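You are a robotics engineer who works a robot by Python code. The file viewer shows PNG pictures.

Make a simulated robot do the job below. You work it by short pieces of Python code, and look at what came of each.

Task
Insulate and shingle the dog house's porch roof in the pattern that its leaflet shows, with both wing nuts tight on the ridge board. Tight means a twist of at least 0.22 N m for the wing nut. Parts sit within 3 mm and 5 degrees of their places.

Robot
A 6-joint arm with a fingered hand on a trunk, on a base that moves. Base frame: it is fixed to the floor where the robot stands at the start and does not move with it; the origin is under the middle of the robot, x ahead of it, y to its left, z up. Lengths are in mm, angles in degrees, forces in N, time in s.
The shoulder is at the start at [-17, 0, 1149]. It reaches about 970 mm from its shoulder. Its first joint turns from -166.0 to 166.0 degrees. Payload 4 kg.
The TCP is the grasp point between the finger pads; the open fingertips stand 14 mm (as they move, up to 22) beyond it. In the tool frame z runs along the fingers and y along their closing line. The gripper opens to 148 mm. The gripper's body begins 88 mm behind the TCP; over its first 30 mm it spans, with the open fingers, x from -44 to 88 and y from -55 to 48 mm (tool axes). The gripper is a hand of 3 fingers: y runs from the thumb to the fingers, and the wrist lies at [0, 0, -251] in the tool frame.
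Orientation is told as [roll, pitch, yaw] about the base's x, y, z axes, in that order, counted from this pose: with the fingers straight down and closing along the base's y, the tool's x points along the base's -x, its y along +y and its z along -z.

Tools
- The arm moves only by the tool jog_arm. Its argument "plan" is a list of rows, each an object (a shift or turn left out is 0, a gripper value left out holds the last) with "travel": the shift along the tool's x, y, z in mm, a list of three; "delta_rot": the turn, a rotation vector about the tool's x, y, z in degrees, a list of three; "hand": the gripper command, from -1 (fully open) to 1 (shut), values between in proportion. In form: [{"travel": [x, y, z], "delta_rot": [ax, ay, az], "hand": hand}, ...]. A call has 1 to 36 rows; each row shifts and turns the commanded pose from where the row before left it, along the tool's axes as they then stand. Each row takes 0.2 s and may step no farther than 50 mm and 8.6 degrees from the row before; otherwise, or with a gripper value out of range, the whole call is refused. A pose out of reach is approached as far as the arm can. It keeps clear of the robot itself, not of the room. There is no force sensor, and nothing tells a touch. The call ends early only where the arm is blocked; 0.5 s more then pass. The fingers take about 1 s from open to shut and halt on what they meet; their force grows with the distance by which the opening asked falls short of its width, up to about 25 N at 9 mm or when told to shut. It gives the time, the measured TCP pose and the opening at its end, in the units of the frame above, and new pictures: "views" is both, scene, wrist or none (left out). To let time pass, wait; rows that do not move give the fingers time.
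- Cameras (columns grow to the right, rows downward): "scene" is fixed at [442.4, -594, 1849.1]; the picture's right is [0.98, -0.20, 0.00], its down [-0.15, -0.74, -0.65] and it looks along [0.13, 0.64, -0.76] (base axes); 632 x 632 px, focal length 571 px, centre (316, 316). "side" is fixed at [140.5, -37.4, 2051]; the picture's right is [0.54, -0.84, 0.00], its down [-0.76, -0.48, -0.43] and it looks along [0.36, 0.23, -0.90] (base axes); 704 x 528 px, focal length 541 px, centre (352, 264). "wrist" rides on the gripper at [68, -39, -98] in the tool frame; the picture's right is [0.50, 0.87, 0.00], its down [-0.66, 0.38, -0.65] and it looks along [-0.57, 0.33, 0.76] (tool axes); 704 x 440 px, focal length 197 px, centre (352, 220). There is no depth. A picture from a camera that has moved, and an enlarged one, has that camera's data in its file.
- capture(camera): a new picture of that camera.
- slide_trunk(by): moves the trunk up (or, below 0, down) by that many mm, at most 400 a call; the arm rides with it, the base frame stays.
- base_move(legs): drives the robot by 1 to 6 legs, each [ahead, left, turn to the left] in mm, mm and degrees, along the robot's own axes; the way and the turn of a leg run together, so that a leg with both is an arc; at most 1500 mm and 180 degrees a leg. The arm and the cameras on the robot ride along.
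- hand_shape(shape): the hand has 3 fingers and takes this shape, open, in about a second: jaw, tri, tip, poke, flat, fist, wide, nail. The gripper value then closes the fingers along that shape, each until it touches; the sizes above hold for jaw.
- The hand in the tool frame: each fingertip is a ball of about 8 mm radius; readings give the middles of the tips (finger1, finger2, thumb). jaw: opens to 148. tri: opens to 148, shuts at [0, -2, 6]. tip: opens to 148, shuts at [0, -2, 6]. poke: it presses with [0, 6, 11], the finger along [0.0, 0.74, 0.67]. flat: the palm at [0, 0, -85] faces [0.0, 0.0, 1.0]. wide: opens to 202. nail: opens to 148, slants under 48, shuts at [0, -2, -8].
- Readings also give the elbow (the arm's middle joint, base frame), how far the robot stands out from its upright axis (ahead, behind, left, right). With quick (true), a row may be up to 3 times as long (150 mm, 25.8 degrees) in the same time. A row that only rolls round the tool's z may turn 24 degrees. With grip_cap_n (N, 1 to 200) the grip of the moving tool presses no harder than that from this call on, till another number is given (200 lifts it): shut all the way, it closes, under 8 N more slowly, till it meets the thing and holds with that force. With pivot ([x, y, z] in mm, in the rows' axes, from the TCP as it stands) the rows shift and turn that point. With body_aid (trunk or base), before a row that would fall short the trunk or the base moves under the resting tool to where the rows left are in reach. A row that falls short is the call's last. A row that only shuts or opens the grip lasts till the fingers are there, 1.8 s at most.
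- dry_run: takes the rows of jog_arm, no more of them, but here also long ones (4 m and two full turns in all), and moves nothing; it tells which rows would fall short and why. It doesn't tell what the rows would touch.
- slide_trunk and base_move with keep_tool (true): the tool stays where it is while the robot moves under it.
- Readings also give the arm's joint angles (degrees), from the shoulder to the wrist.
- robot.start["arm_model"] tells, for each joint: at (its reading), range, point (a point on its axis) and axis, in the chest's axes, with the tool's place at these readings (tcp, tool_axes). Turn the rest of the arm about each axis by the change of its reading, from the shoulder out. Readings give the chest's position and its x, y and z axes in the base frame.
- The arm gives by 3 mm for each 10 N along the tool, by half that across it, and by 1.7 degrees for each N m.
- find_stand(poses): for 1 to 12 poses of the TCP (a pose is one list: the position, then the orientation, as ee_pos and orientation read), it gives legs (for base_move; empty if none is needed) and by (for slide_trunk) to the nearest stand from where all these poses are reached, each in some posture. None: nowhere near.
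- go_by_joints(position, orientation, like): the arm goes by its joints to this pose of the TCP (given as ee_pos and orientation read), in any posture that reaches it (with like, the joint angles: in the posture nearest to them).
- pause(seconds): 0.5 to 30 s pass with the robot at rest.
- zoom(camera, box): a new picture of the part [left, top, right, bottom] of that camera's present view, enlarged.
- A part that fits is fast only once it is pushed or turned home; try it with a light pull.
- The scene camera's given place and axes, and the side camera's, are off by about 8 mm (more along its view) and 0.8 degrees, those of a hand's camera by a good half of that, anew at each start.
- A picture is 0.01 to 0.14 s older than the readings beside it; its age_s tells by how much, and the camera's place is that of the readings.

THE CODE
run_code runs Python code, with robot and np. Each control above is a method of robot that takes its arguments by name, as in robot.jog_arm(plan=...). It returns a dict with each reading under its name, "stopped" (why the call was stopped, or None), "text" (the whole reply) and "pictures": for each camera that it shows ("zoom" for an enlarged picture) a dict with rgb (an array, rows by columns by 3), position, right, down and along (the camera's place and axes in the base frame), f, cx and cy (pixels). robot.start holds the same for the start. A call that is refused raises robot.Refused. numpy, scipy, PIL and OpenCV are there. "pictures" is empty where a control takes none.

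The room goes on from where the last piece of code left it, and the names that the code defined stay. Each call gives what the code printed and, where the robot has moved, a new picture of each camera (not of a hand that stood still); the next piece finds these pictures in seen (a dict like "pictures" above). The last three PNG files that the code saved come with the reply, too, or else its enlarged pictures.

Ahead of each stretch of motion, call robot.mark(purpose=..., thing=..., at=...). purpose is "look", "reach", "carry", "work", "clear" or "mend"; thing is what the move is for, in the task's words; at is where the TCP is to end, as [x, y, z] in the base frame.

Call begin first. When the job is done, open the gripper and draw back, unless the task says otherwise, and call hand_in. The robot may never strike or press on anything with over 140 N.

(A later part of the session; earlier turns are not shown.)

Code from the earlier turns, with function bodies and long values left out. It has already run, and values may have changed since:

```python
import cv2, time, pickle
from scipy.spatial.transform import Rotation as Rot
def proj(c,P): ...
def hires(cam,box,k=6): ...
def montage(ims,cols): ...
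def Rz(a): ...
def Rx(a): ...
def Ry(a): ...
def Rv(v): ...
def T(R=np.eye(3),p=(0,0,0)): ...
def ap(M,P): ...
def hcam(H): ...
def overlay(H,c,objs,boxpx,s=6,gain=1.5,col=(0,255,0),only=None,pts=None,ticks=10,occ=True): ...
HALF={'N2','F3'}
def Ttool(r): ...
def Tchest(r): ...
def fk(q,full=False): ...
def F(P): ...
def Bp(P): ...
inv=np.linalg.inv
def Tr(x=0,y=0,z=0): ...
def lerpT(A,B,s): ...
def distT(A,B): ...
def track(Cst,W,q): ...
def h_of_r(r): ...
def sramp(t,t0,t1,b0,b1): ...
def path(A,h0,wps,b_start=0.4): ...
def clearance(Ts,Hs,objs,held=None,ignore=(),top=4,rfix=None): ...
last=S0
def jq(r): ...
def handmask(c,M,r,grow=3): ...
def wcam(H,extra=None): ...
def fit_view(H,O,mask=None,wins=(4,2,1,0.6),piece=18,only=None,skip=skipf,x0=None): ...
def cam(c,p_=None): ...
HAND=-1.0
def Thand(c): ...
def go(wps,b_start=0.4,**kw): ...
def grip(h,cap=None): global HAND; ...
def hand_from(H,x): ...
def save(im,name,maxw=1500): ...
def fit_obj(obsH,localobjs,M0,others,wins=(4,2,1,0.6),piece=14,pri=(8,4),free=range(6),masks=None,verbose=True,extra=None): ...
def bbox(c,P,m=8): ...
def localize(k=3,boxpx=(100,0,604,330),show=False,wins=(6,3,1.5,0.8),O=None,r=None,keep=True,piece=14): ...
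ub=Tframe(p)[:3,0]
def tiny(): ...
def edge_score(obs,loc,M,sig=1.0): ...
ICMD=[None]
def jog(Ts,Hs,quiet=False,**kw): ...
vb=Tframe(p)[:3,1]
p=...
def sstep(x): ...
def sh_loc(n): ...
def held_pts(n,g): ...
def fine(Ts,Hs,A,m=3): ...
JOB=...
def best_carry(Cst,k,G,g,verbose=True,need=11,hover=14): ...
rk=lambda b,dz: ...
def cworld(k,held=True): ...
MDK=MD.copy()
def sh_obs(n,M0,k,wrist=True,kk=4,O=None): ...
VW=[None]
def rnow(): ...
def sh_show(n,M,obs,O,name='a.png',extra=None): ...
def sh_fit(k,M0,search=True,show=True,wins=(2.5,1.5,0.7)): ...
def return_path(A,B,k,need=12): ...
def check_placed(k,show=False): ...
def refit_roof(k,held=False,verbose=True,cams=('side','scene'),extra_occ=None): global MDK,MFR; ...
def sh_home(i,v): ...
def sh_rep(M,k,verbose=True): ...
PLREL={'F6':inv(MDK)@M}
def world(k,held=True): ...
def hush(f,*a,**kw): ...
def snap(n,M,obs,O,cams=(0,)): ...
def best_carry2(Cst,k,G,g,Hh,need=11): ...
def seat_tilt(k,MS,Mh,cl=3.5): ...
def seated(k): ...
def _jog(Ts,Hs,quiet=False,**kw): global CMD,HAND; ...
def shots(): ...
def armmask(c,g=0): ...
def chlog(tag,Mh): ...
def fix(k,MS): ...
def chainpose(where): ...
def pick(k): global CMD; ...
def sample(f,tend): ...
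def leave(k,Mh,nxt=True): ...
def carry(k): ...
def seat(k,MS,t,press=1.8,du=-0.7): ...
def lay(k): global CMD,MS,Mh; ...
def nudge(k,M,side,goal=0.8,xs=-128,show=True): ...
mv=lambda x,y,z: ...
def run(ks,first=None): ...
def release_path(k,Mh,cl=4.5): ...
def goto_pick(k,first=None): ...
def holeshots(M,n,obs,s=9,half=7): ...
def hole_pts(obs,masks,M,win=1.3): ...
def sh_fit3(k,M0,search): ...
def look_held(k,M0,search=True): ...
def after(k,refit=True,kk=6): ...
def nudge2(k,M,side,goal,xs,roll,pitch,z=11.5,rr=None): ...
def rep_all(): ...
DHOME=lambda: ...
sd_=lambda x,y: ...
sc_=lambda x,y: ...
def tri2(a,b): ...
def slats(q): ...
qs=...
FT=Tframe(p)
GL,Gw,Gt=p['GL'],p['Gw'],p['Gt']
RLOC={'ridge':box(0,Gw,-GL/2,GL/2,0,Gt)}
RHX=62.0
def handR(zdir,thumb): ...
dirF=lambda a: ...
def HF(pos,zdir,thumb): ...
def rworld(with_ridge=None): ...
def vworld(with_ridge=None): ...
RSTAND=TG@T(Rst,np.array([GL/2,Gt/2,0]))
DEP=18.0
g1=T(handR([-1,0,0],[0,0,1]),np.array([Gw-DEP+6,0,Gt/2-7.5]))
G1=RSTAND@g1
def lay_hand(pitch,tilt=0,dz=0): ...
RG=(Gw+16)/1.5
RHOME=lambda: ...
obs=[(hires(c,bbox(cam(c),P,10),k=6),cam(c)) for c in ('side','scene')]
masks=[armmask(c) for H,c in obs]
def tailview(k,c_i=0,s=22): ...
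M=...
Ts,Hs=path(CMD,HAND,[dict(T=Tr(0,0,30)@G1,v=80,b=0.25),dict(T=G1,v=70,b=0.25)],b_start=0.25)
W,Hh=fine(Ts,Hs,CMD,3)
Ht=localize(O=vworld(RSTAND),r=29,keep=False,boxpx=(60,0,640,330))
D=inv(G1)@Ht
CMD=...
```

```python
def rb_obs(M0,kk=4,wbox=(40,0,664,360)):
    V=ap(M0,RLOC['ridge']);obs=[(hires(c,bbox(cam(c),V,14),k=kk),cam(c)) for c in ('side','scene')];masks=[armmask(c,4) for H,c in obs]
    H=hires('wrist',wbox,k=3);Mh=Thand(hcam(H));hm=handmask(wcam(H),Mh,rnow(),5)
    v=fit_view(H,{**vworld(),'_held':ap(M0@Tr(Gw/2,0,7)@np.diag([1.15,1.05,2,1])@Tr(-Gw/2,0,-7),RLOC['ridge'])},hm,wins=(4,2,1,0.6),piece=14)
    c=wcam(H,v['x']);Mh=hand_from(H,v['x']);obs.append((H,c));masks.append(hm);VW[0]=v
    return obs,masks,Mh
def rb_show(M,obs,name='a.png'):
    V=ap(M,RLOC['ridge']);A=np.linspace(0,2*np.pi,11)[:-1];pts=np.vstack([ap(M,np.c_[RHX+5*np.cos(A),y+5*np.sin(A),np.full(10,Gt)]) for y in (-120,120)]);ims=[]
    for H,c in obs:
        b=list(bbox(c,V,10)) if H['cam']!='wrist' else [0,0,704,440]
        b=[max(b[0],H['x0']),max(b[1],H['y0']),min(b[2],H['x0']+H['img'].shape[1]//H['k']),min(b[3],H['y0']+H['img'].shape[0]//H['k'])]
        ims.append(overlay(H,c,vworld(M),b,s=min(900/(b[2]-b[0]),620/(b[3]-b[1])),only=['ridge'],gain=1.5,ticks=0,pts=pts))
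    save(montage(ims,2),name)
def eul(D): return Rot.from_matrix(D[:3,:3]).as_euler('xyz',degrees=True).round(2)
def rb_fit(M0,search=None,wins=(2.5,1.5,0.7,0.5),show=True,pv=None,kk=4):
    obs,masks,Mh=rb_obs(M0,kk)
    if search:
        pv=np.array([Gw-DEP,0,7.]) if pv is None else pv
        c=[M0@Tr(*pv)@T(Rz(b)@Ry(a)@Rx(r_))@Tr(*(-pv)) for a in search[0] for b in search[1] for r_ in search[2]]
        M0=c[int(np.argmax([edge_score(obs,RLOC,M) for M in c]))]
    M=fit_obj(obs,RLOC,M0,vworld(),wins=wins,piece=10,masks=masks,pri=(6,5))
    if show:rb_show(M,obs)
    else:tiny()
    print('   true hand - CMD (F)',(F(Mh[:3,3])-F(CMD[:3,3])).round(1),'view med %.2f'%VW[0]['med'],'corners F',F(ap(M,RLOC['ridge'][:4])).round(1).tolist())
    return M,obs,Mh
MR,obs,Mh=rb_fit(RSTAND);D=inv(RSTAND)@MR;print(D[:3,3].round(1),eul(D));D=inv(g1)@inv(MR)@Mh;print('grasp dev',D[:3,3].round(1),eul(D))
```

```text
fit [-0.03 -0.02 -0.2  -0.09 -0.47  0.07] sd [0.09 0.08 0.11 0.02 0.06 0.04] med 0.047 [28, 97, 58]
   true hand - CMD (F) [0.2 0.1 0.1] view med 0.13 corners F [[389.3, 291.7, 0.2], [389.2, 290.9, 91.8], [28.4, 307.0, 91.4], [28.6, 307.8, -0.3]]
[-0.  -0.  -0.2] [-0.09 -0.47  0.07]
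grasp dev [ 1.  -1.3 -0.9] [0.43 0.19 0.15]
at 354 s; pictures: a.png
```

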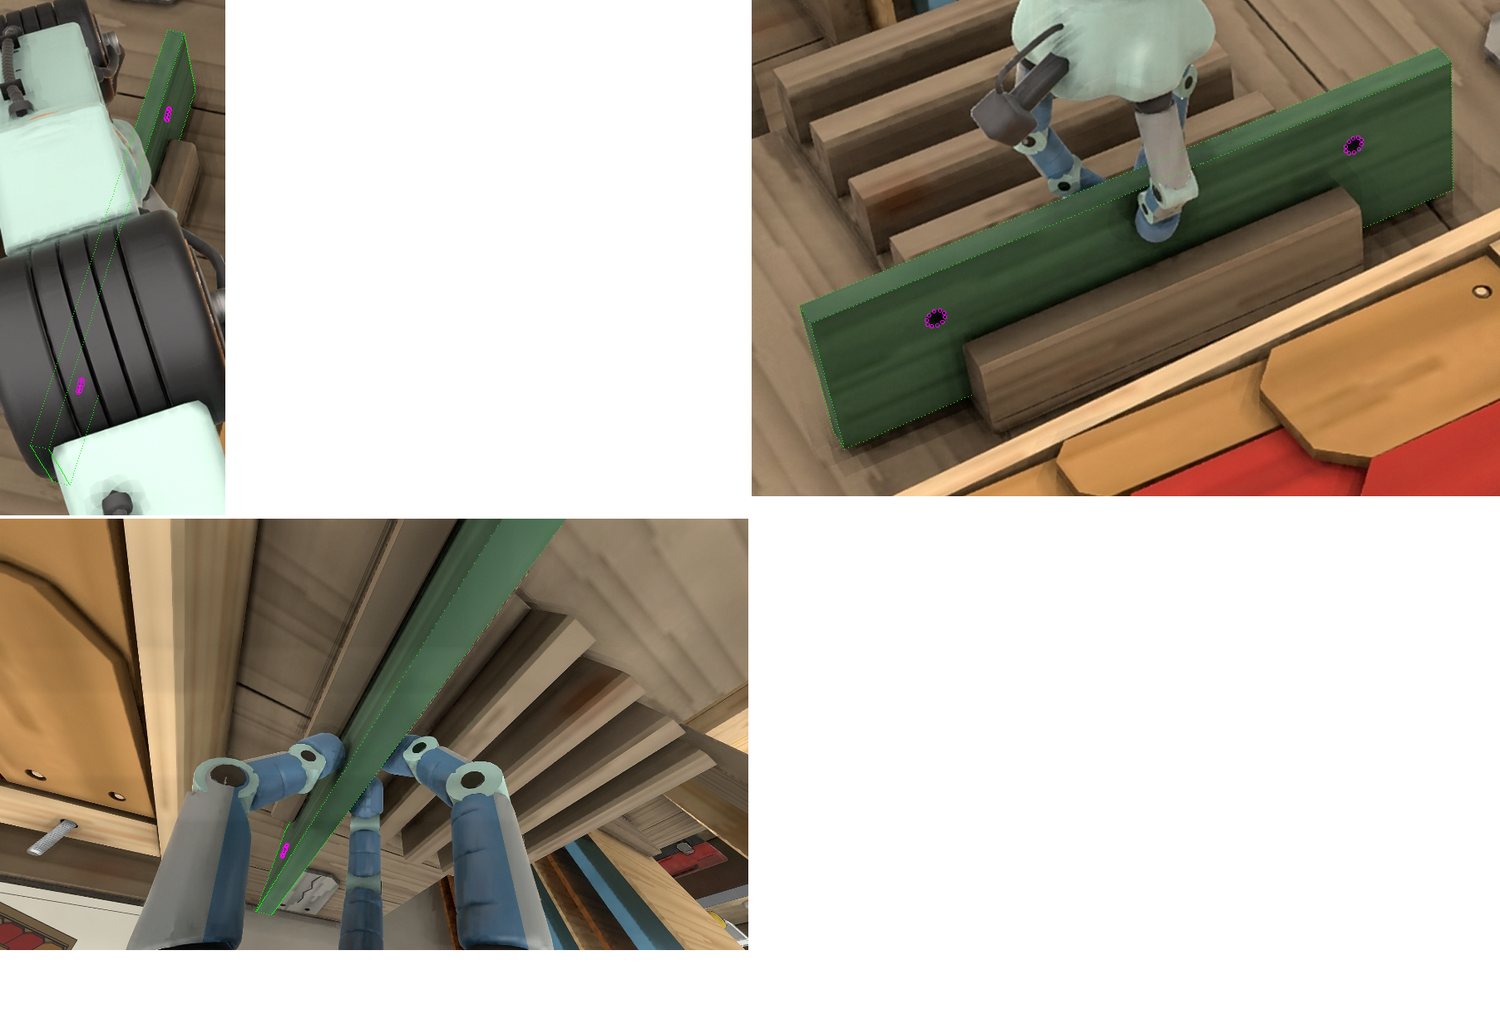

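```python
gR=inv(MR)@Mh;CMD=Mh
robot.mark(purpose='carry',thing='ridge board',at=[round(float(x)) for x in lay_hand(10)[:3,3]])
L1=Tr(0,0,72)@Mh
assert go([dict(T=L1,v=95,b=0.3)],b_start=0.35)
MR,obs,Mh=rb_fit(L1@inv(gR),search=(np.arange(-6,6.1,1.5),np.arange(-4,4.1,1),np.arange(-6,6.1,1.)));D=inv(g1)@inv(MR)@Mh;print('grasp dev',D[:3,3].round(1),eul(D))
```

```text
t 355.9 stopped None | pos [479.2, 434.3, 981.6] [0.1, 0.1, 19.7] F [210.62 298.39 153.21] | w 15.8 tips [[7.3, 4.9, 2.0], [-1.5, 4.7, 4.3], [0.1, -17.4, 5.1]] | q [ 12.3  43.3  77.    1.1  55.8 -58.8]
   err(tool) [-2.87  0.23  2.26] [-0.06 -0.02  0.03]
   chain err (base) [ 0.46 -2.35 -0.36] [ 0.16  0.09 -0.26]
   fit [ 4.26  1.1  -3.07  0.75 -3.58  0.03] sd [0.34 0.33 0.13 0.06 0.12 0.13] med 0.126 [27, 76, 67]
   true hand - CMD (F) [ 0.9  0.5 -1.4] view med 0.08 corners F [[382.7, 300.1, 63.5], [389.1, 298.1, 154.9], [28.9, 296.6, 180.1], [22.5, 298.6, 88.6]]
grasp dev [-0.8  0.6  4.4] [ 1.03 -3.83  2.84]
at 356 s; pictures: scene, wrist, side, a.png
```

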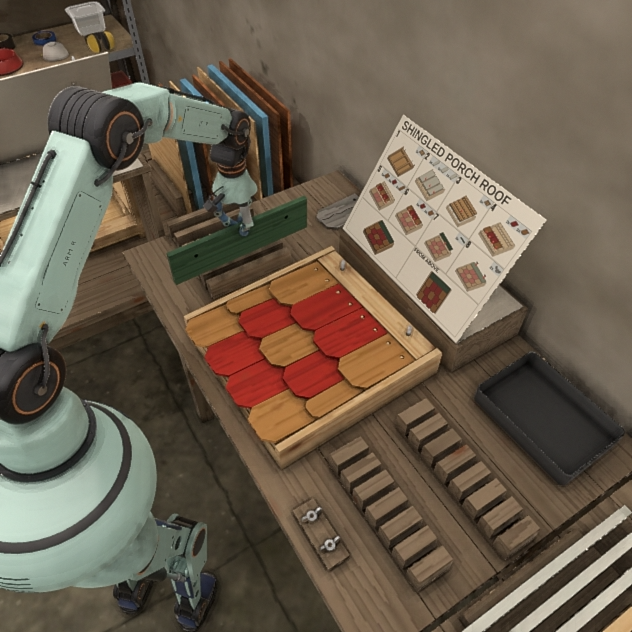

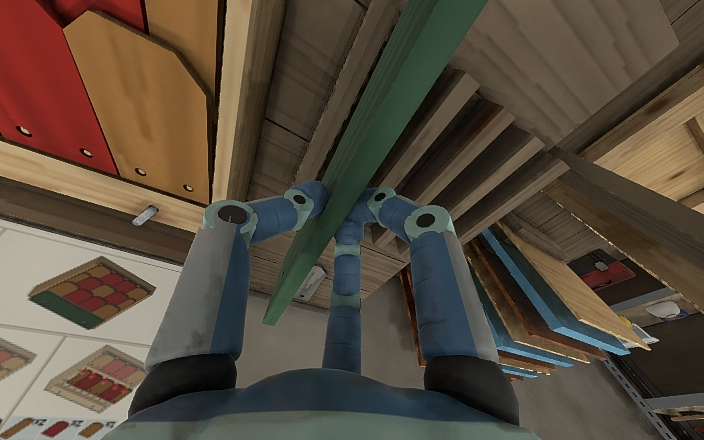

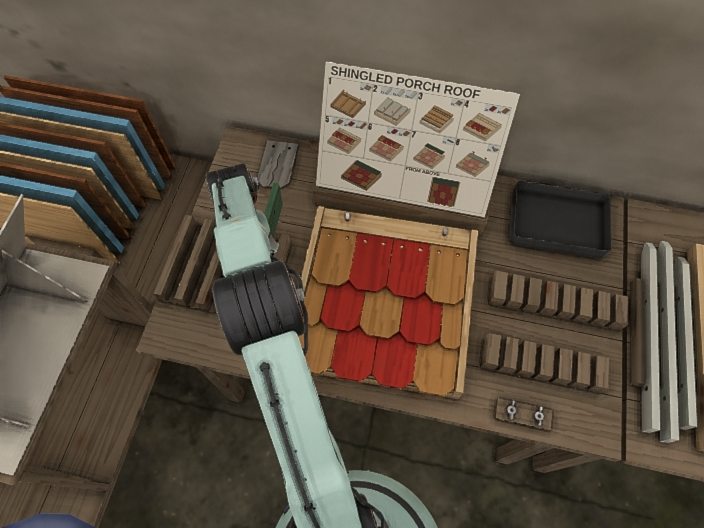

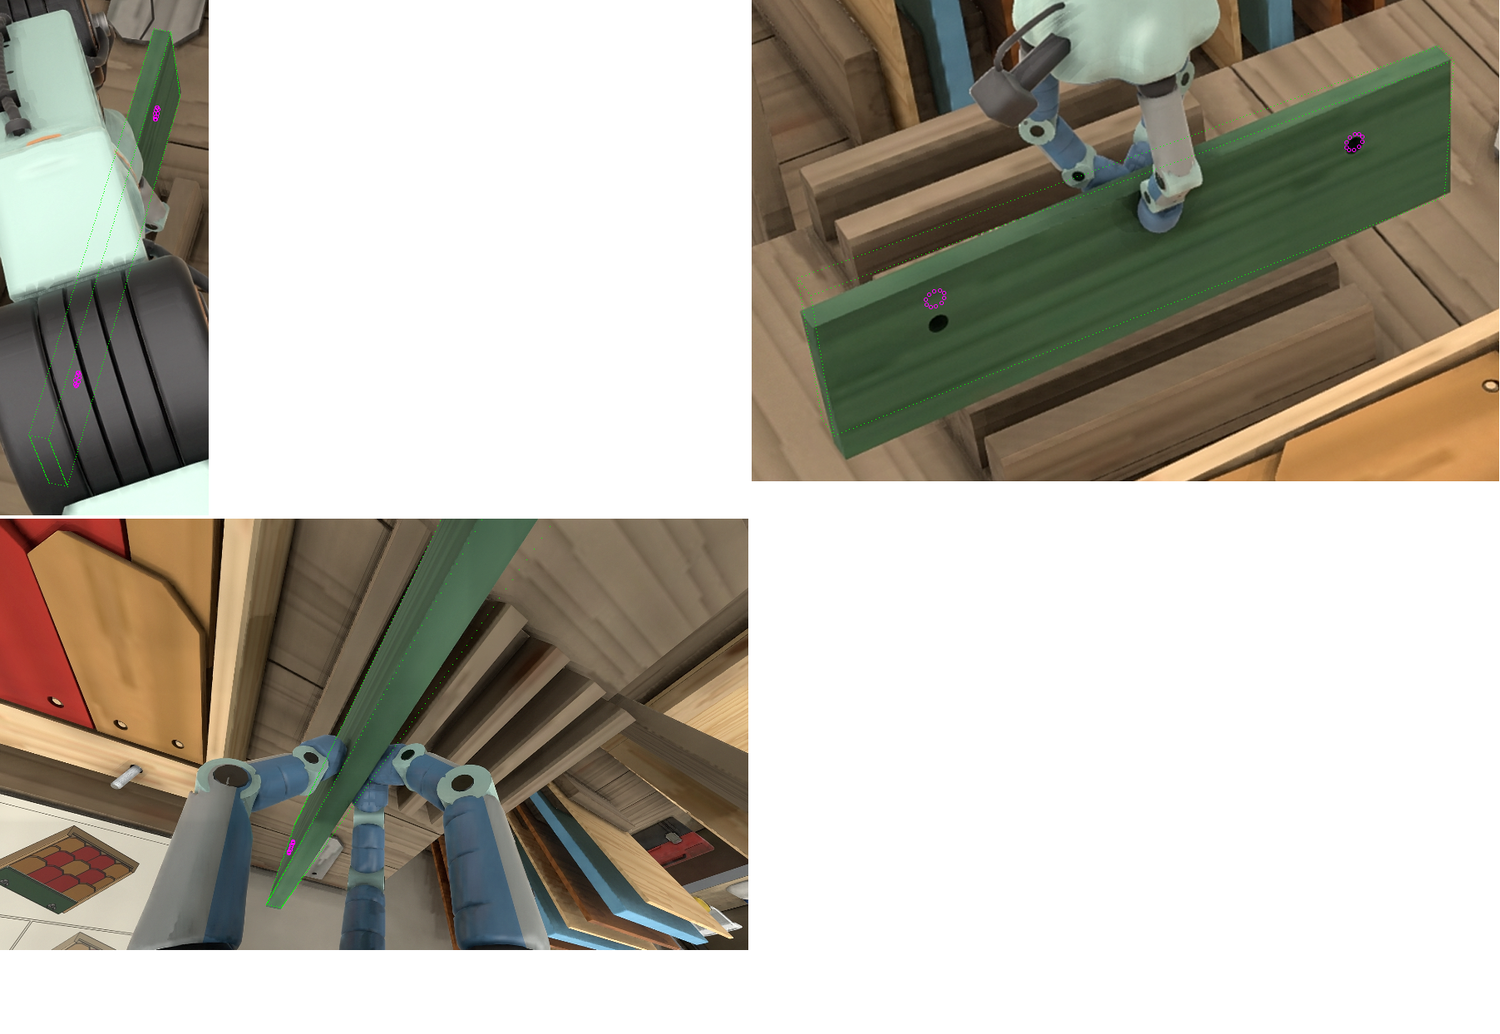

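```python
from scipy.optimize import minimize
from scipy.spatial import ConvexHull
def green(H):
    im=cv2.GaussianBlur(H['img'].astype(np.float32),(0,0),1.0);return (im[...,1]>im[...,0]*1.12+2)&(im[...,1]>im[...,2]*1.08)&(im[...,0]<110)
def sil_fit(obs,masks,M0,pv):
    data=[]
    for (H,c),m in zip(obs,masks):
        g=green(H).astype(np.uint8);g=cv2.morphologyEx(g,cv2.MORPH_OPEN,np.ones((3,3)));cn,_=cv2.findContours(g,cv2.RETR_EXTERNAL,cv2.CHAIN_APPROX_NONE)
        cn=[a[:,0,:] for a in cn if len(a)>60]
        if not cn: continue
        P=np.vstack(cn)[::4];P=P[(P[:,0]>3)&(P[:,1]>3)&(P[:,0]<g.shape[1]-4)&(P[:,1]<g.shape[0]-4)];P=(P+0.5)/H['k']+[H['x0'],H['y0']]
        P=np.array([q for q in P if not m(q[None])])
        if len(P)>5:data.append((c,P,0.35 if H['cam']=='wrist' else 1))
    pose=lambda x:M0@Tr(*pv)@T(Rv(x[3:]),x[:3])@Tr(*(-pv))
    def res(x):
        out=[];M=pose(x)
        for c,P,w in data:
            V=ap(M,RLOC['ridge'])
            if w<1:
                V=np.vstack([V[i]+(V[j]-V[i])*t for i,j in ((0,3),(1,2),(4,7),(5,6)) for t in np.linspace(0,1,25)]);V=V[(V-c['C'])@c['R'][2]>12]
            E=ConvexHull(proj(c,V)).equations;out.append((P@E[:,:2].T+E[:,2]).max(1)*w)
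        return np.concatenate(out+[x/10])
    from scipy.optimize import least_squares
    x=np.zeros(6)
    for fs in (3,0.7):x=least_squares(res,x,loss='cauchy',f_scale=fs,diff_step=None,x_scale=1,max_nfev=40).x
    print('   sil',x.round(1),'med %.2f'%np.median(np.abs(res(x))));return pose(x)
def rb_fit(M0,wins=(0.8,0.5),show=True,pv=None,kk=4):
    obs,masks,Mh=rb_obs(M0,kk);M0=sil_fit(obs,masks,M0,np.array([Gw/2,0,7.]))
    M=fit_obj(obs,RLOC,M0,vworld(),wins=wins,piece=10,masks=masks,pri=(2,1))
    if show:rb_show(M,obs)
    else:tiny()
    print('   true hand - CMD (F)',(F(Mh[:3,3])-F(CMD[:3,3])).round(1),'view med %.2f'%VW[0]['med'],'corners F',F(ap(M,RLOC['ridge'][:4])).round(1).tolist())
    return M,obs,Mh
MR,obs,Mh=rb_fit(L1@inv(gR));D=inv(g1)@inv(MR)@Mh;print('grasp dev',D[:3,3].round(1),eul(D));print('tips in board frame',ap(inv(MR)@Mh,np.array(last['fingertips'])).round(1))
```

```text
sil [-6.3  1.5 -0.7  2.5 -1.  -0.7] med 0.29
   fit [-0.25  0.33  0.23 -0.25  0.2   0.34] sd [0.09 0.09 0.09 0.02 0.05 0.04] med 0.043 [27, 121, 75]
   true hand - CMD (F) [ 0.9  0.5 -1.4] view med 0.08 corners F [[386.9, 300.1, 64.8], [387.3, 298.1, 156.5], [26.2, 300.0, 158.0], [25.8, 302.1, 66.3]]
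grasp dev [-2.  -0.9 -5.9] [ 1.25 -0.06  2.38]
tips in board frame [[83.4  5.1 -4.8]
 [81.2 -3.7 -4.2]
 [80.8 -1.2 17.9]]
at 356 s; pictures: a.png
```

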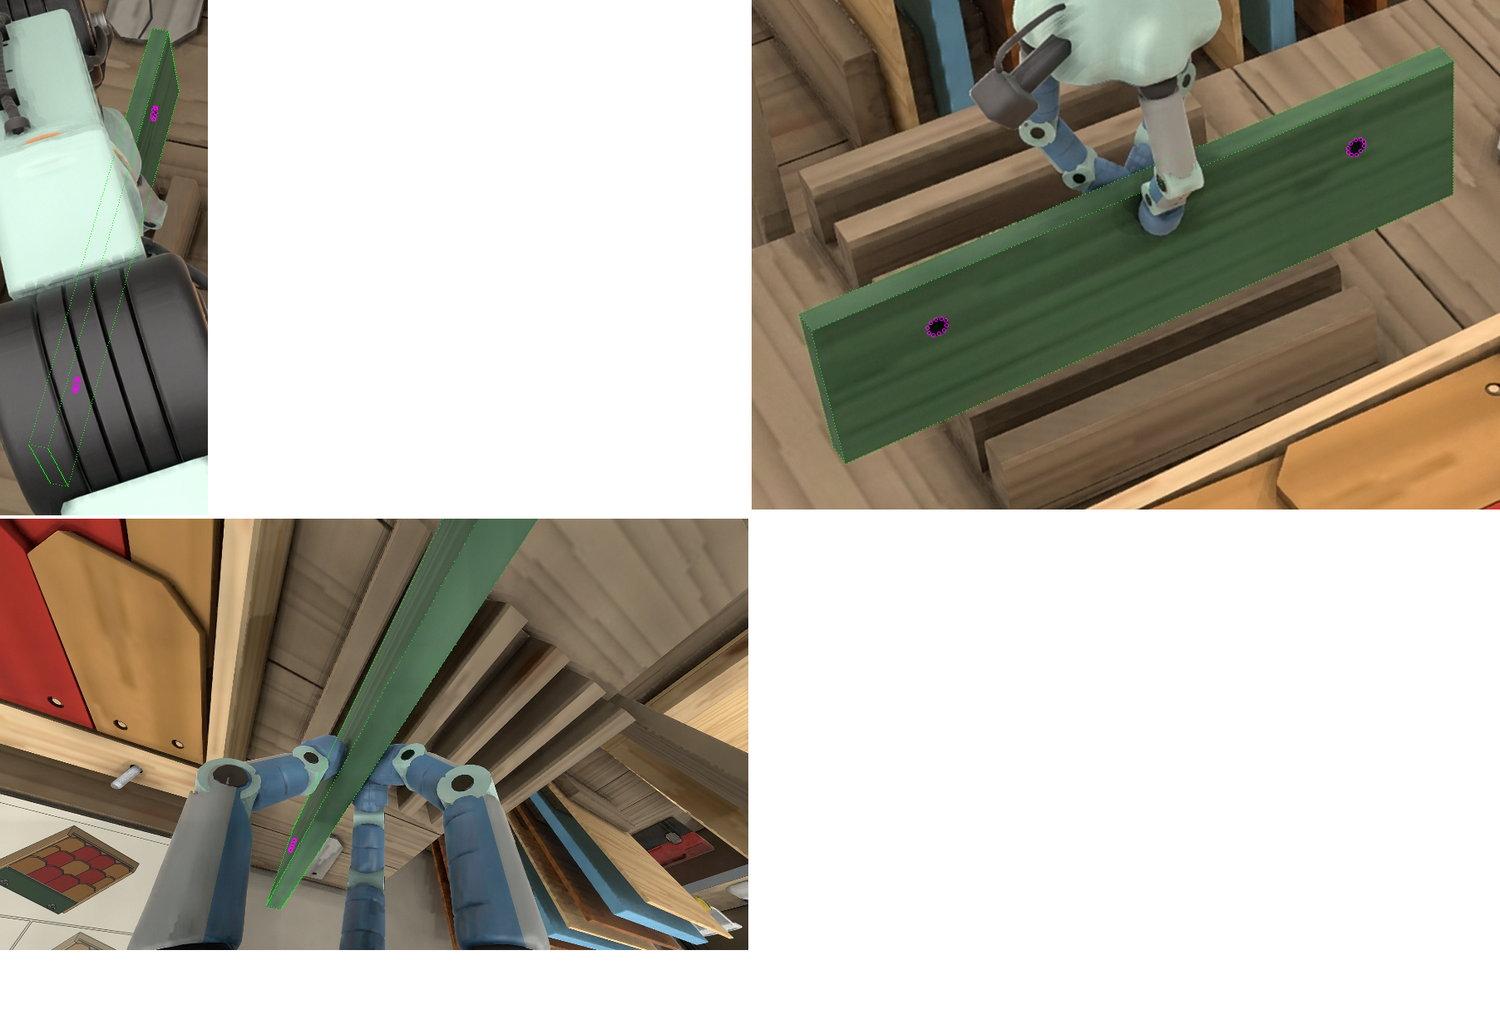

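```python
gR=inv(MR)@Mh;CMD=Mh
RLAY=FT@T(Rz(180),np.array([102.6+21.0+Gw/2,384.5,qs['h']]))
Bt=lambda th,dz=0:Tr(0,0,dz)@RLAY@T(Ry(-th))
Bh=Bt(66,30);pvb=np.array([81,0,7.])
def carry1(n=12):
    out=[];P0=ap(MR,pvb);P1=ap(Bh,pvb);Rup=Bt(90)[:3,:3];rv=Rot.from_matrix(Rup@MR[:3,:3].T).as_rotvec()
    for i in range(1,n+1):
        s=i/n;sy=float(sramp(s,0.1,0.88,0.2,0.24));st=sstep(np.clip((s-0.45)/0.55,0,1));sl=sstep(np.clip(s/0.85,0,1))
        R=Rot.from_rotvec(rv*sy).as_matrix()@MR[:3,:3]@Ry(24*st)
        P=P0+(P1-P0)*np.array([sl,sl,st])+[0,0,13*np.sin(np.pi*min(1,s*1.0))**0.7]
        out.append(T(R,P-R@pvb))
    out[-1]=Bh;return out
Bs=carry1(15);Ts=[B@gR for B in Bs];print(np.array([distT(a,b) for a,b in zip([CMD]+Ts[:-1],Ts)]).round(1).T)
def rb_pts(): return np.array([[x,y,z] for x in (0,Gw/2,Gw) for y in np.linspace(-GL/2,GL/2,25) for z in (0,Gt)])
W,Hh=fine(Ts,[1]*99,CMD,3);c=clearance(W,Hh,rworld(),held=ap(inv(gR),rb_pts()),rfix=(8,18),top=6);print(c)
Q=track(Tchest(last),Ts,jq(last));print(Q.round(0)[[0,4,8,12,-1]],np.abs(np.diff(Q,axis=0)).max(0).round(0))
if c[0][1][0]>9 and max(distT(a,b)[1] for a,b in zip([CMD]+Ts[:-1],Ts))<8.55:
    robot.mark(purpose='carry',thing='ridge board',at=[round(float(x)) for x in (RLAY@gR)[:3,3]])
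    assert jog(Ts,[1]*len(Ts))
    MR,obs,Mh=rb_fit(Bh);D=inv(gR)@inv(MR)@Mh;print('grasp dev',D[:3,3].round(1),eul(D));print('tips in board frame',ap(inv(MR)@Mh,np.array(last['fingertips'])).round(1))
```

```text
[[ 4.8  6.4  9.1 11.2 12.6 13.3 13.4 13.  11.9 10.2  7.8  4.9  2.7  2.9  4.5]
 [ 1.3  3.9  6.4  7.7  7.7  7.7  7.7  7.9  8.3  8.7  8.9  8.5  6.5  4.1  1.5]]
[(('held', 'railL'), (9.2, 44)), (('held', 'shelfT'), (16.3, 44)), (('held', 'shelfP'), (21.3, 44)), (('held', 'onF3'), (21.5, 33)), (('held', 'onF6'), (22.0, 31)), (('held', 'deckB1'), (24.8, 44))]
[[  12.   43.   78.    1.   56.  -60.]
 [   8.   42.   79.    0.   56.  -81.]
 [   1.   40.   82.   -6.   53. -101.]
 [  -6.   35.   97.  -31.   35. -102.]
 [  -7.   34.  101.  -41.   30.  -96.]] [2. 1. 4. 7. 5. 6.]
at 356 s; pictures: none, as the robot has not moved
```

```python
Bs=carry1(16);Ts=[B@gR for B in Bs];mx=max(distT(a,b)[1] for a,b in zip([CMD]+Ts[:-1],Ts));print(mx);assert mx<8.55
robot.mark(purpose='carry',thing='ridge board',at=[round(float(x)) for x in (RLAY@gR)[:3,3]])
assert jog(Ts,[1]*len(Ts))
MR,obs,Mh=rb_fit(Bh);D=inv(gR)@inv(MR)@Mh;print('grasp dev',D[:3,3].round(1),eul(D));print('tips in board frame',ap(inv(MR)@Mh,np.array(last['fingertips'])).round(1))
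```

```text
8.348057857557562
t 359.6 stopped None | pos [376.4, 486.7, 978.0] [-25.2, -1.0, 110.5] F [135.59 386.05 149.61] | w 15.8 tips [[8.5, 5.6, 1.8], [-2.0, 6.4, 4.0], [0.1, -17.4, 5.1]] | q [ -6.4  34.3 100.5 -40.4  29.8 -96.7]
   err(tool) [ 0.4  -0.48  1.81] [-0.03 -0.07 -0.2 ]
   chain err (base) [-0.04 -2.25 -0.58] [-0.   0.2  0. ]
   sil [-0.1 -1.5 -1.   1.  -0.8  0.2] med 0.25
   fit [ 0.57  0.99  0.66 -0.02  0.42  0.11] sd [0.19 0.35 0.05 0.02 0.04 0.07] med 0.049 [45, 64, 74]
   true hand - CMD (F) [-0.5 -1.1  0. ] view med 0.10 corners F [[164.9, 565.6, 69.9], [128.3, 565.1, 153.9], [135.0, 204.0, 154.4], [171.6, 204.6, 70.4]]
grasp dev [ 1.2 -0.   0.3] [0.31 0.16 0.73]
tips in board frame [[83.3  7.4 -5.7]
 [81.  -3.1 -5.8]
 [80.6  0.2 17.8]]
at 360 s; pictures: scene, wrist, side, a.png
```

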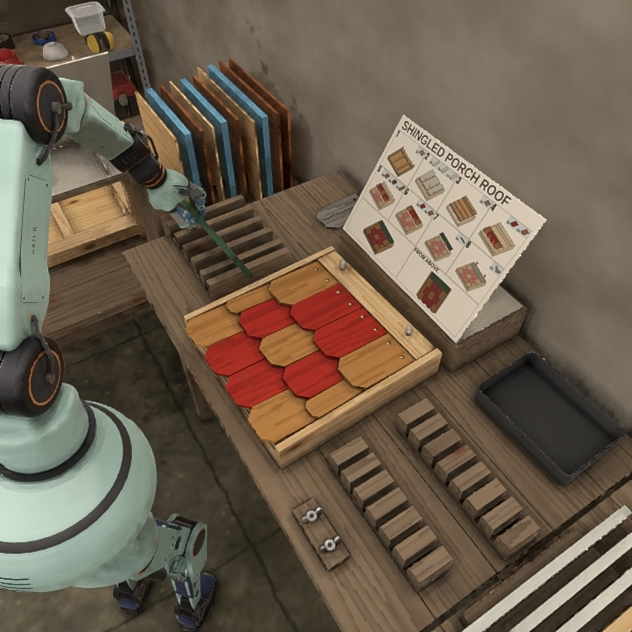

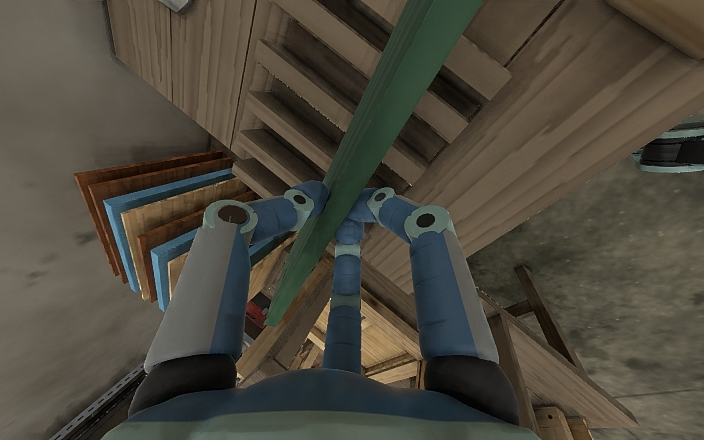

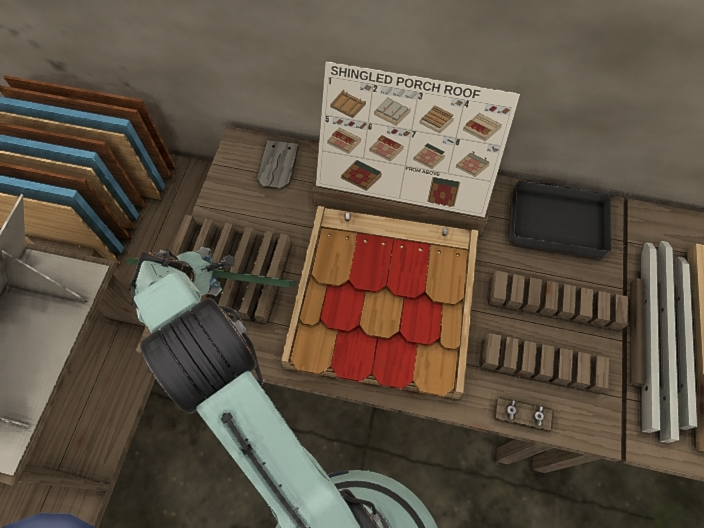

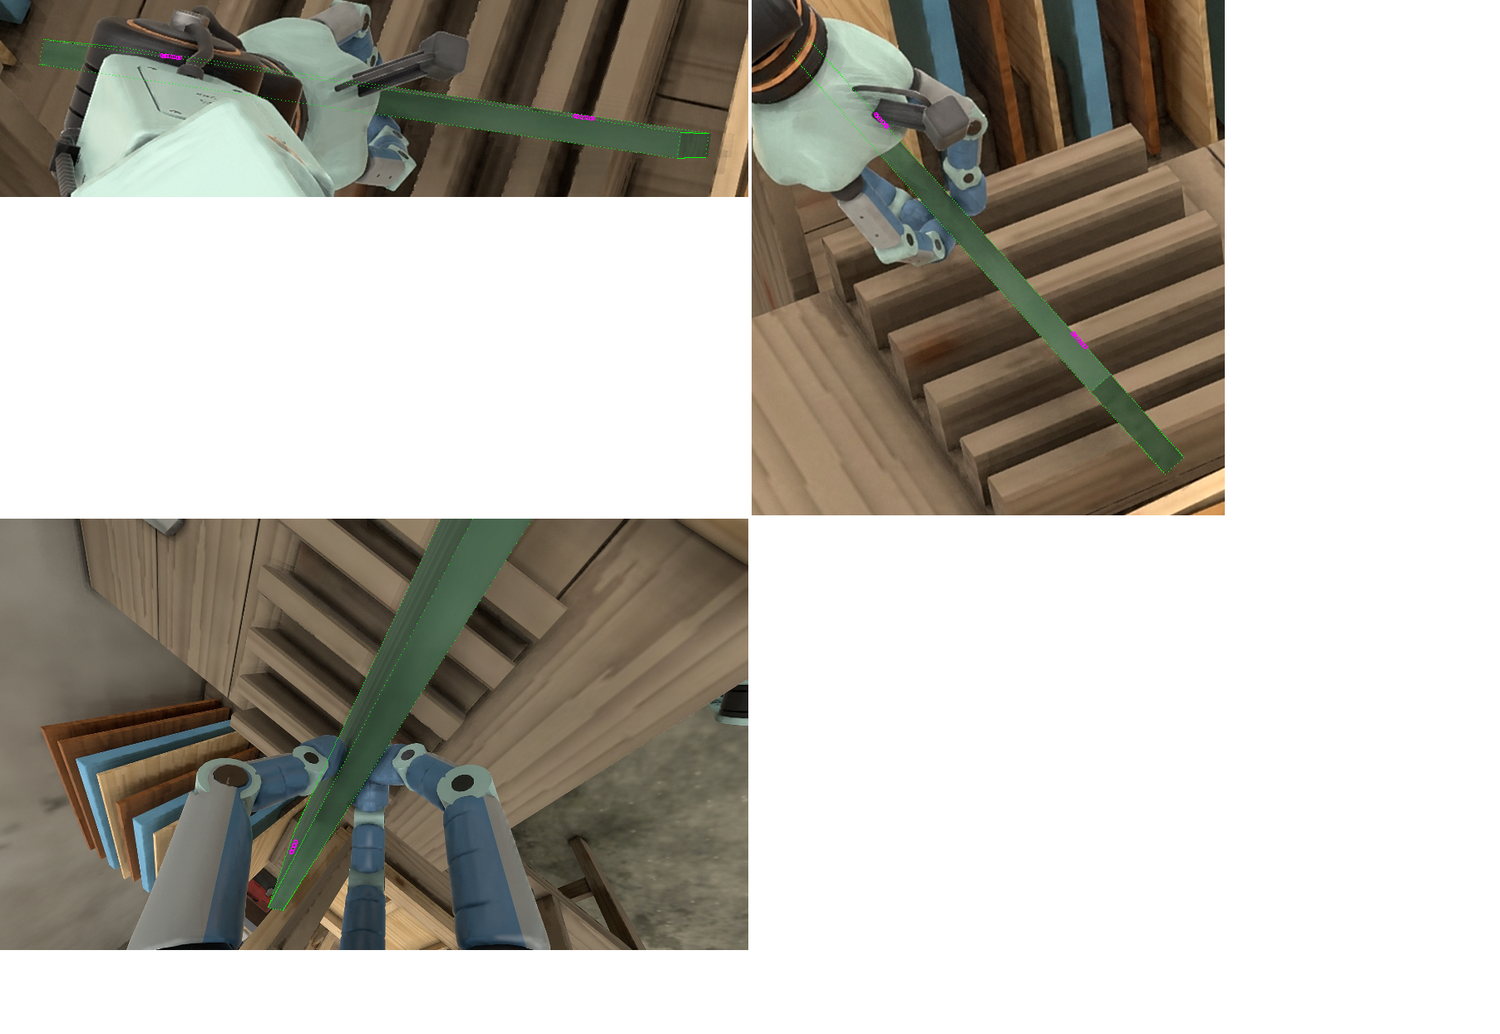

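```python
gR=inv(MR)@Mh;CMD=Mh
def pitched(B,pitch):
    pv=np.array([0,-6,4.]);return B@gR@Tr(*pv)@T(Rx(-pitch))@Tr(*(-pv))
n=14;Ts=[];Bs=[]
for i in range(1,n+1):
    s=i/n;th=66-64.5*float(sramp(s,0.1,0.88,0.2,0.24));dz=30*(1-sstep(min(1,s/0.42)))**1.0*(1-2/30)+2*np.clip((th-22)/20,0,1)
    Bs.append(Bt(th,dz));Ts.append(pitched(Bs[-1],3*np.clip((30-th)/28.5,0,1)))
print(np.array([distT(a,b) for a,b in zip([CMD]+Ts[:-1],Ts)]).round(1).T)
W,Hh=fine(Ts,[1]*99,CMD,3);O=rworld();c=clearance(W,Hh,O,rfix=(8,18),top=5);print(c)
print(clearance(W,Hh,{a:b for a,b in O.items() if not a.startswith('slat')},held=ap(inv(gR),rb_pts()),rfix=(8,18),top=4))
print(clearance(Ts[-1:],[0],O,rfix=29,top=4))
Q=track(Tchest(last),Ts,jq(last));print(Q.round(0)[[0,4,8,-1]],np.abs(np.diff(Q,axis=0)).max(0).round(0))
# forearm and wrist against the table
Cc=Tchest(last);_,ps,_=fk(Q[-1],True);print(F(ap(Cc,ps)).round(0))
```

```text
[[ 3.3  8.6 12.8 13.9 12.7 10.4  9.3  9.3  9.2  8.8  8.6  6.5  3.9  1.3]
 [ 1.8  3.2  5.2  5.9  5.9  5.9  5.9  5.6  5.3  5.3  5.2  3.9  2.4  0.8]]
[(('hand', 'slat2'), (3.2, 31, 0)), (('hand', 'slat3'), (9.3, 28, 7)), (('hand', 'table'), (13.1, 41, 18)), (('hand', 'slat1'), (25.3, 22, 3)), (('hand', 'slat4'), (36.7, 20, 9))]
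[(('held', 'railL'), (3.8, 32)), (('held', 'shelfP'), (4.8, 14)), (('hand', 'table'), (13.1, 41, 18)), (('held', 'shelfT'), (17.1, 0))]
[(('hand', 'slat2'), (3.9, 0, 0)), (('hand', 'slat3'), (5.9, 0, 6)), (('hand', 'table'), (9.9, 0, 4)), (('hand', 'slat1'), (18.8, 0, 1))]
[[  -7.   35.  102.  -45.   29.  -91.]
 [ -16.   41.  113. -100.   40.  -28.]
 [ -24.   56.  113. -112.   68.   -4.]
 [ -26.   72.  104. -113.   88.    2.]] [ 3.  5.  4. 17.  8. 19.]
[[-327.   -6.  174.]
 [-319.    2.  341.]
 [-173.  344.  401.]
 [-161.  381.  291.]
 [-166.  385.   56.]
 [ -97.  385.   52.]]
at 360 s; pictures: none, as the robot has not moved
```

```python
Ts=[Tr(*(-2*ub*min(1,(i+1)/5)))@M for i,M in enumerate(Ts)];RLAY=Tr(*(-2*ub))@RLAY
robot.mark(purpose='carry',thing='ridge board',at=[round(float(x)) for x in Ts[-1][:3,3]])
assert jog(Ts,[1]*len(Ts))
MR,obs,Mh=rb_fit(Bt(2));D=inv(RLAY)@MR;print('vs lay',D[:3,3].round(1),eul(D));print('tips in board frame',ap(inv(MR)@Mh,np.array(last['fingertips'])).round(1))
```

```text
t 362.8 stopped None | pos [329.8, 465.2, 872.2] [-87.7, -2.9, 112.3] F [ 84.32 383.96  43.81] | w 15.9 tips [[8.5, 5.6, 1.8], [-2.0, 6.4, 4.0], [0.1, -17.4, 5.1]] | q [ -25.6   71.7  104.3 -113.1   89.1    1.9]
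   err(tool) [1.36 0.3  2.47] [ 0.65 -0.02 -0.21]
   chain err (base) [ 0.89 -3.82  0.64] [ 0.1  -0.36  0.11]
   sil [-1.   2.2  1.  -0.   0.3  0.4] med 0.21
   fit [ 0.26  1.34  0.65 -0.15  0.32  0.07] sd [0.03 0.11 0.06 0.02 0.04 0.02] med 0.037 [112, 91, 72]
   true hand - CMD (F) [-0.2 -0.5  2.3] view med 0.02 corners F [[166.9, 561.8, 42.5], [75.3, 561.1, 44.7], [78.1, 200.0, 43.5], [169.7, 200.7, 41.3]]
vs lay [-0.9  3.3  1.9] [-0.2  -1.37  0.46]
tips in board frame [[84.9  4.  -5. ]
 [82.6 -6.5 -5.3]
 [81.2 -3.2 18.4]]
at 363 s; pictures: scene, wrist, side, a.png
```

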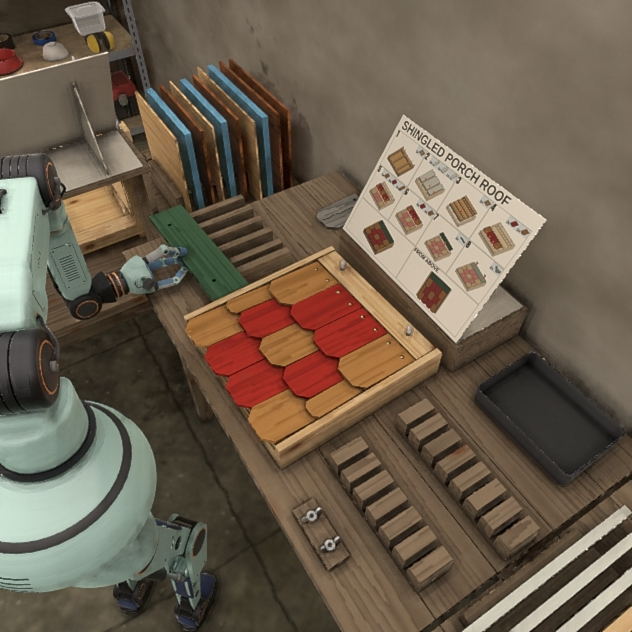

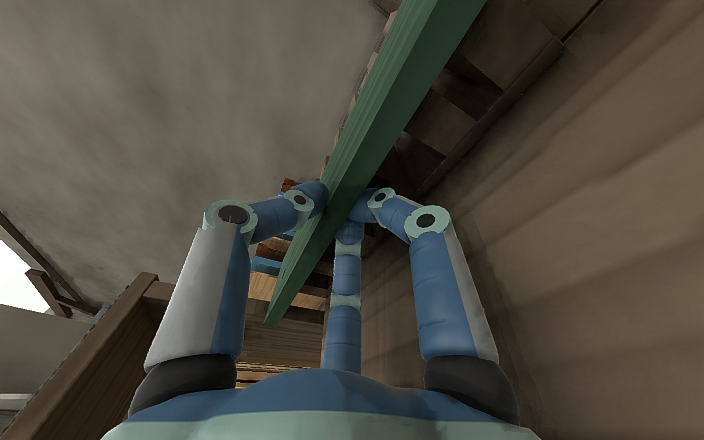

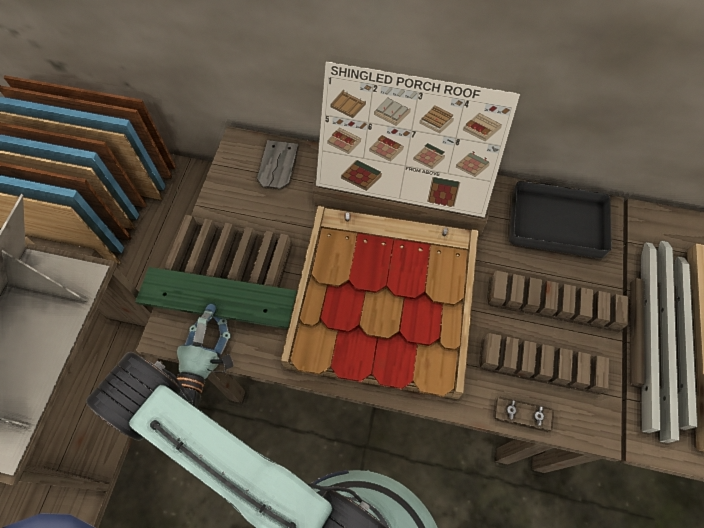

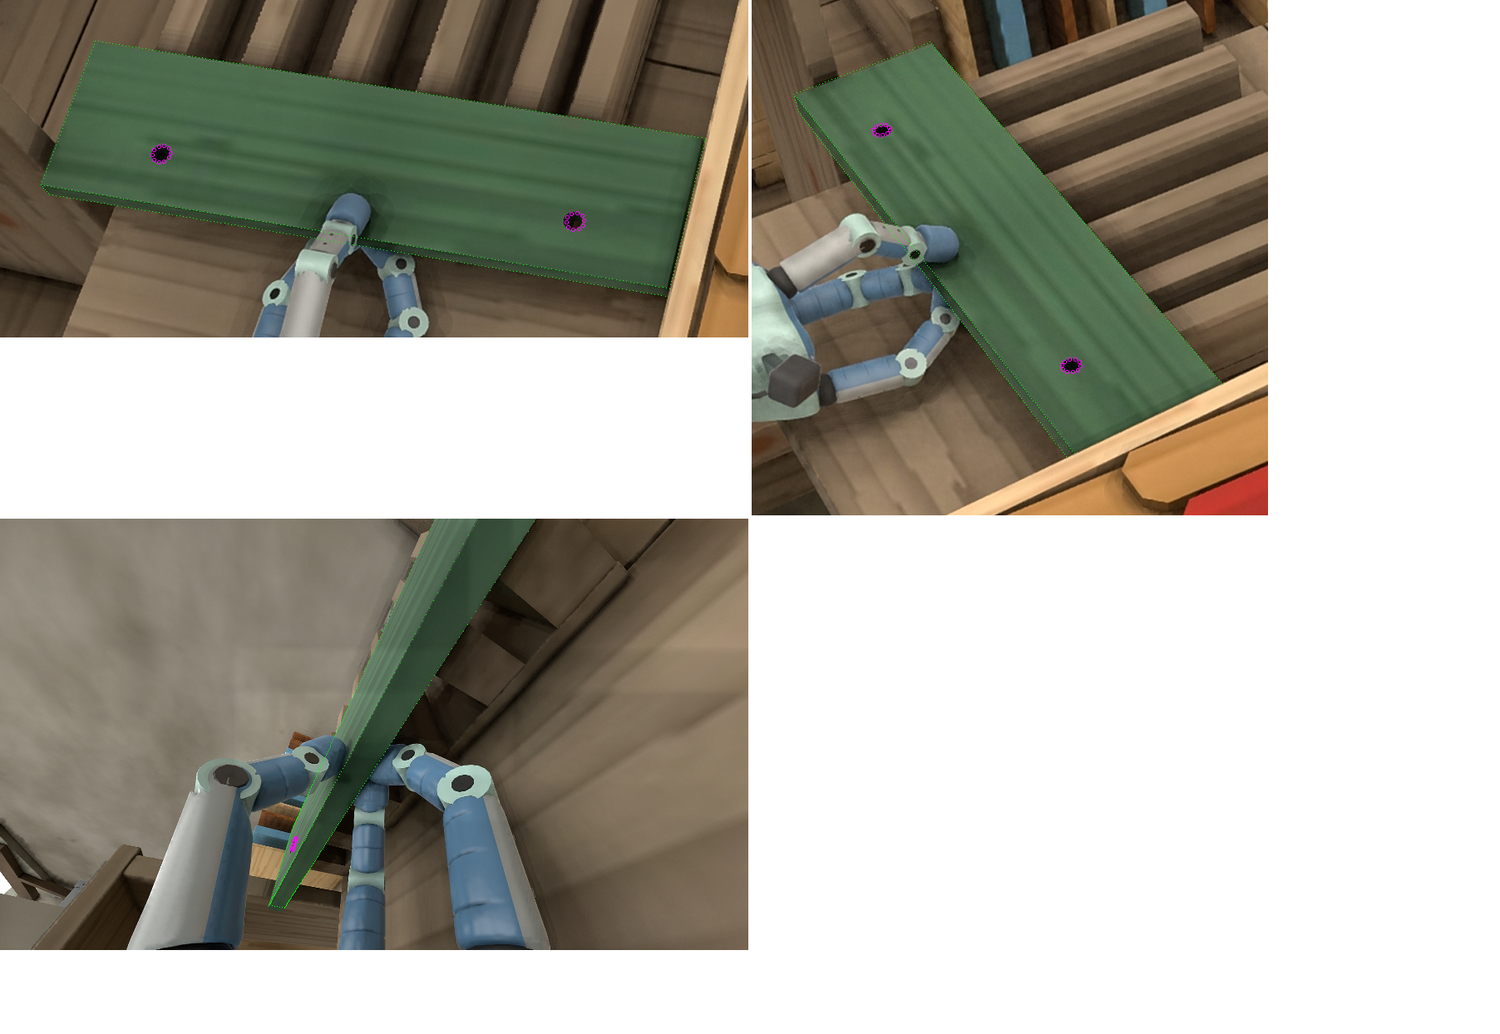

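```python
gR=inv(MR)@Mh;CMD=Mh
S1=Tr(*(3.5*vb))@Tr(0,0,-1.8)@Mh
robot.mark(purpose='carry',thing='ridge board',at=[round(float(x)) for x in S1[:3,3]])
MRl=FT@T(Rz(180.4),np.array([168.3,384.3,qs['h']]))
g2=T(handR([0,0,-1],[-1,0,0]),np.array([RG-8,-4,8+6]))
G2=MRl@g2;Hv=Tr(0,0,30)@G2
def swing(n=17):
    Ts=[];Hs=[];A=S1;rv=Rot.from_matrix(Hv[:3,:3]@A[:3,:3].T).as_rotvec();a=F(A[:3,3]);b=F(Hv[:3,3])
    for i in range(1,n+1):
        s=i/n;back=-30*sstep(min(1,s/0.24));fw=(b[0]-a[0]+30)*sstep(np.clip((s-0.4)/0.5,0,1));z=66*sstep(np.clip((s-0.13)/0.45,0,1))+(b[2]-a[2]-66)*sstep(np.clip((s-0.66)/0.34,0,1))
        sr=float(sramp(s,0.17,0.9,0.2,0.2))
        Ts.append(T(Rot.from_rotvec(rv*sr).as_matrix()@A[:3,:3],Bp([a[0]+back+fw,a[1]+(b[1]-a[1])*sstep(s),a[2]+z])));Hs.append(h_of_r(27+55*sstep(np.clip((s-0.45)/0.4,0,1))))
    return Ts,Hs
Ts,Hs=swing(16);st=np.array([distT(a,b) for a,b in zip([S1]+Ts[:-1],Ts)]);print(st.max(0).round(1))
W,Hh=fine(Ts,Hs,S1,3);c=clearance(W,Hh,rworld(MRl),top=5);print(c);print(clearance(W[9:],Hh[9:],rworld(MRl),top=3))
Q=track(Tchest(last),Ts,jq(last));print(Q.round(0)[[0,4,8,12,-1]],np.abs(np.diff(Q,axis=0)).max(0).round(0))
assert st[:,1].max()<8.55 and c[0][1][0]>2.5
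assert jog([lerpT(CMD,S1,0.5),S1,S1],[1,1,1],quiet=True)
robot.mark(purpose='clear',thing='ridge board',at=[round(float(x)) for x in Ts[3][:3,3]])
grip(h_of_r(27))
robot.mark(purpose='reach',thing='ridge board',at=[round(float(x)) for x in G2[:3,3]])
assert jog(Ts,Hs)
MR,obs,Mh=rb_fit(MRl);D=inv(MRl)@MR;print('vs lay',D[:3,3].round(1),eul(D))
```

```text
[13.6  7.5]
[(('hand', 'ridge'), (0.7, 6, 6)), (('hand', 'slat2'), (7.6, 0, 0)), (('hand', 'slat3'), (9.8, 0, 6)), (('hand', 'table'), (10.3, 0, 4)), (('hand', 'slat1'), (22.8, 3, 1))]
[(('hand', 'ridge'), (9.8, 0, 6)), (('hand', 'table'), (21.0, 0, 4)), (('hand', 'slat0'), (29.5, 38, 0))]
[[ -27.   72.  104. -112.   89.    2.]
 [ -29.   57.  116. -109.   71.   -2.]
 [ -19.   37.  117.  -92.   35.  -35.]
 [  -5.   40.   97.  -14.   33. -123.]
 [  -1.   45.   87.   -0.   44. -138.]] [ 4.  7.  6. 23.  9. 25.]
Traceback (most recent call last):
  File "code203", line 17, in <module>
    assert st[:,1].max()<8.55 and c[0][1][0]>2.5
           ^^^^^^^^^^^^^^^^^^^^^^^^^^^^^^^^^^^^^
AssertionError
at 363 s; pictures: none, as the robot has not moved
```

```python
def swing(n=17):
    Ts=[];Hs=[];A=S1;rv=Rot.from_matrix(Hv[:3,:3]@A[:3,:3].T).as_rotvec();a=F(A[:3,3]);b=F(Hv[:3,3])
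    for i in range(1,n+1):
        s=i/n;back=-33*sstep(min(1,s/0.22));fw=(b[0]-a[0]+33)*sstep(np.clip((s-0.42)/0.5,0,1));z=64*sstep(np.clip((s-0.17)/0.42,0,1))+(b[2]-a[2]-64)*sstep(np.clip((s-0.68)/0.32,0,1))
        sr=float(sramp(s,0.23,0.91,0.16,0.18))
        Ts.append(T(Rot.from_rotvec(rv*sr).as_matrix()@A[:3,:3],Bp([a[0]+back+fw,a[1]+(b[1]-a[1])*sstep(s),a[2]+z])));Hs.append(h_of_r(27+55*sstep(np.clip((s-0.47)/0.4,0,1))))
    return Ts,Hs
Ts,Hs=swing(17);st=np.array([distT(a,b) for a,b in zip([S1]+Ts[:-1],Ts)]);print(st.max(0).round(1))
W,Hh=fine(Ts,Hs,S1,3);c=clearance(W,Hh,rworld(MRl),top=3);print(c);print(clearance(W[9:],Hh[9:],rworld(MRl),top=3))
assert st[:,1].max()<8.55 and c[0][1][0]>2.5
robot.mark(purpose='carry',thing='ridge board',at=[round(float(x)) for x in S1[:3,3]])
assert jog([lerpT(CMD,S1,0.5),S1,S1],[1,1,1],quiet=True)
robot.mark(purpose='clear',thing='ridge board',at=[round(float(x)) for x in Ts[3][:3,3]])
grip(h_of_r(27))
robot.mark(purpose='reach',thing='ridge board',at=[round(float(x)) for x in G2[:3,3]])
assert jog(Ts,Hs)
MR,obs,Mh=rb_fit(MRl);D=inv(MRl)@MR;print('vs lay',D[:3,3].round(1),eul(D))
```

```text
[13.4  7.6]
[(('hand', 'ridge'), (0.7, 0, 6)), (('hand', 'slat2'), (7.9, 0, 0)), (('hand', 'slat3'), (10.0, 0, 6))]
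[(('hand', 'ridge'), (9.5, 0, 12)), (('hand', 'table'), (12.7, 0, 4)), (('hand', 'slat0'), (29.5, 41, 0))]
Traceback (most recent call last):
  File "code204", line 10, in <module>
    assert st[:,1].max()<8.55 and c[0][1][0]>2.5
           ^^^^^^^^^^^^^^^^^^^^^^^^^^^^^^^^^^^^^
AssertionError
at 363 s; pictures: none, as the robot has not moved
```

```python
Hs=[h_of_r(31+51*sstep(np.clip((i/17-0.47)/0.4,0,1))) for i in range(1,18)]
W,Hh=fine(Ts,Hs,S1,3);c=clearance(W,Hh,rworld(MRl),top=4);print(c);assert c[0][1][0]>2
robot.mark(purpose='carry',thing='ridge board',at=[round(float(x)) for x in S1[:3,3]])
assert jog([lerpT(CMD,S1,0.5),S1,S1],[1,1,1],quiet=True)
robot.mark(purpose='clear',thing='ridge board',at=[round(float(x)) for x in Ts[3][:3,3]])
grip(h_of_r(31))
robot.mark(purpose='reach',thing='ridge board',at=[round(float(x)) for x in G2[:3,3]])
assert jog(Ts,Hs)
MR,obs,Mh=rb_fit(MRl);D=inv(MRl)@MR;print('vs lay',D[:3,3].round(1),eul(D))
```

```text
[(('hand', 'ridge'), (2.5, 0, 6)), (('hand', 'slat2'), (7.8, 0, 0)), (('hand', 'table'), (9.6, 5, 4)), (('hand', 'slat3'), (10.3, 0, 6))]
t 364.7 stopped None | pos [327.8, 470.9, 869.3] [-87.5, -3.0, 112.3] F [ 84.64 389.99  40.91] | w 47.4 tips [[26.4, 15.1, 5.3], [-27.4, 16.3, 6.1], [0.1, -30.6, 6.1]] | q [ -25.9   72.   103.4 -112.8   88.7    1.2]
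t 368.5 stopped None | pos [349.2, 478.4, 912.2] [-0.2, 0.1, 112.4] F [107.28 388.76  83.81] | w 148.2 tips [[71.8, 40.7, 5.8], [-71.3, 41.2, 5.8], [0.0, -82.0, 5.8]] | q [  -0.8   45.3   86.8   -0.2   43.9 -137.8]
   err(tool) [-0.89 -2.79  3.2 ] [0.2  0.1  0.43]
   chain err (base) [ 0.15 -2.2   0.33] [ 0.25 -0.47  0.  ]
   sil [-1.4 -4.4 -3.  -0.1 -3.8 -1. ] med 0.22
   fit [ 0.26  1.49  2.43 -0.33  1.96  0.04] sd [0.07 0.19 0.47 0.08 0.4  0.05] med 0.137 [53, 72, 56]
   true hand - CMD (F) [ 0.8  0.6 -4.2] view med 0.15 corners F [[170.9, 567.0, 37.8], [79.3, 567.9, 40.7], [75.4, 206.8, 38.0], [167.0, 205.8, 35.1]]
vs lay [-0.7 -2.1 -3.6] [-0.43 -1.82 -1.  ]
at 369 s; pictures: scene, wrist, side, a.png
```

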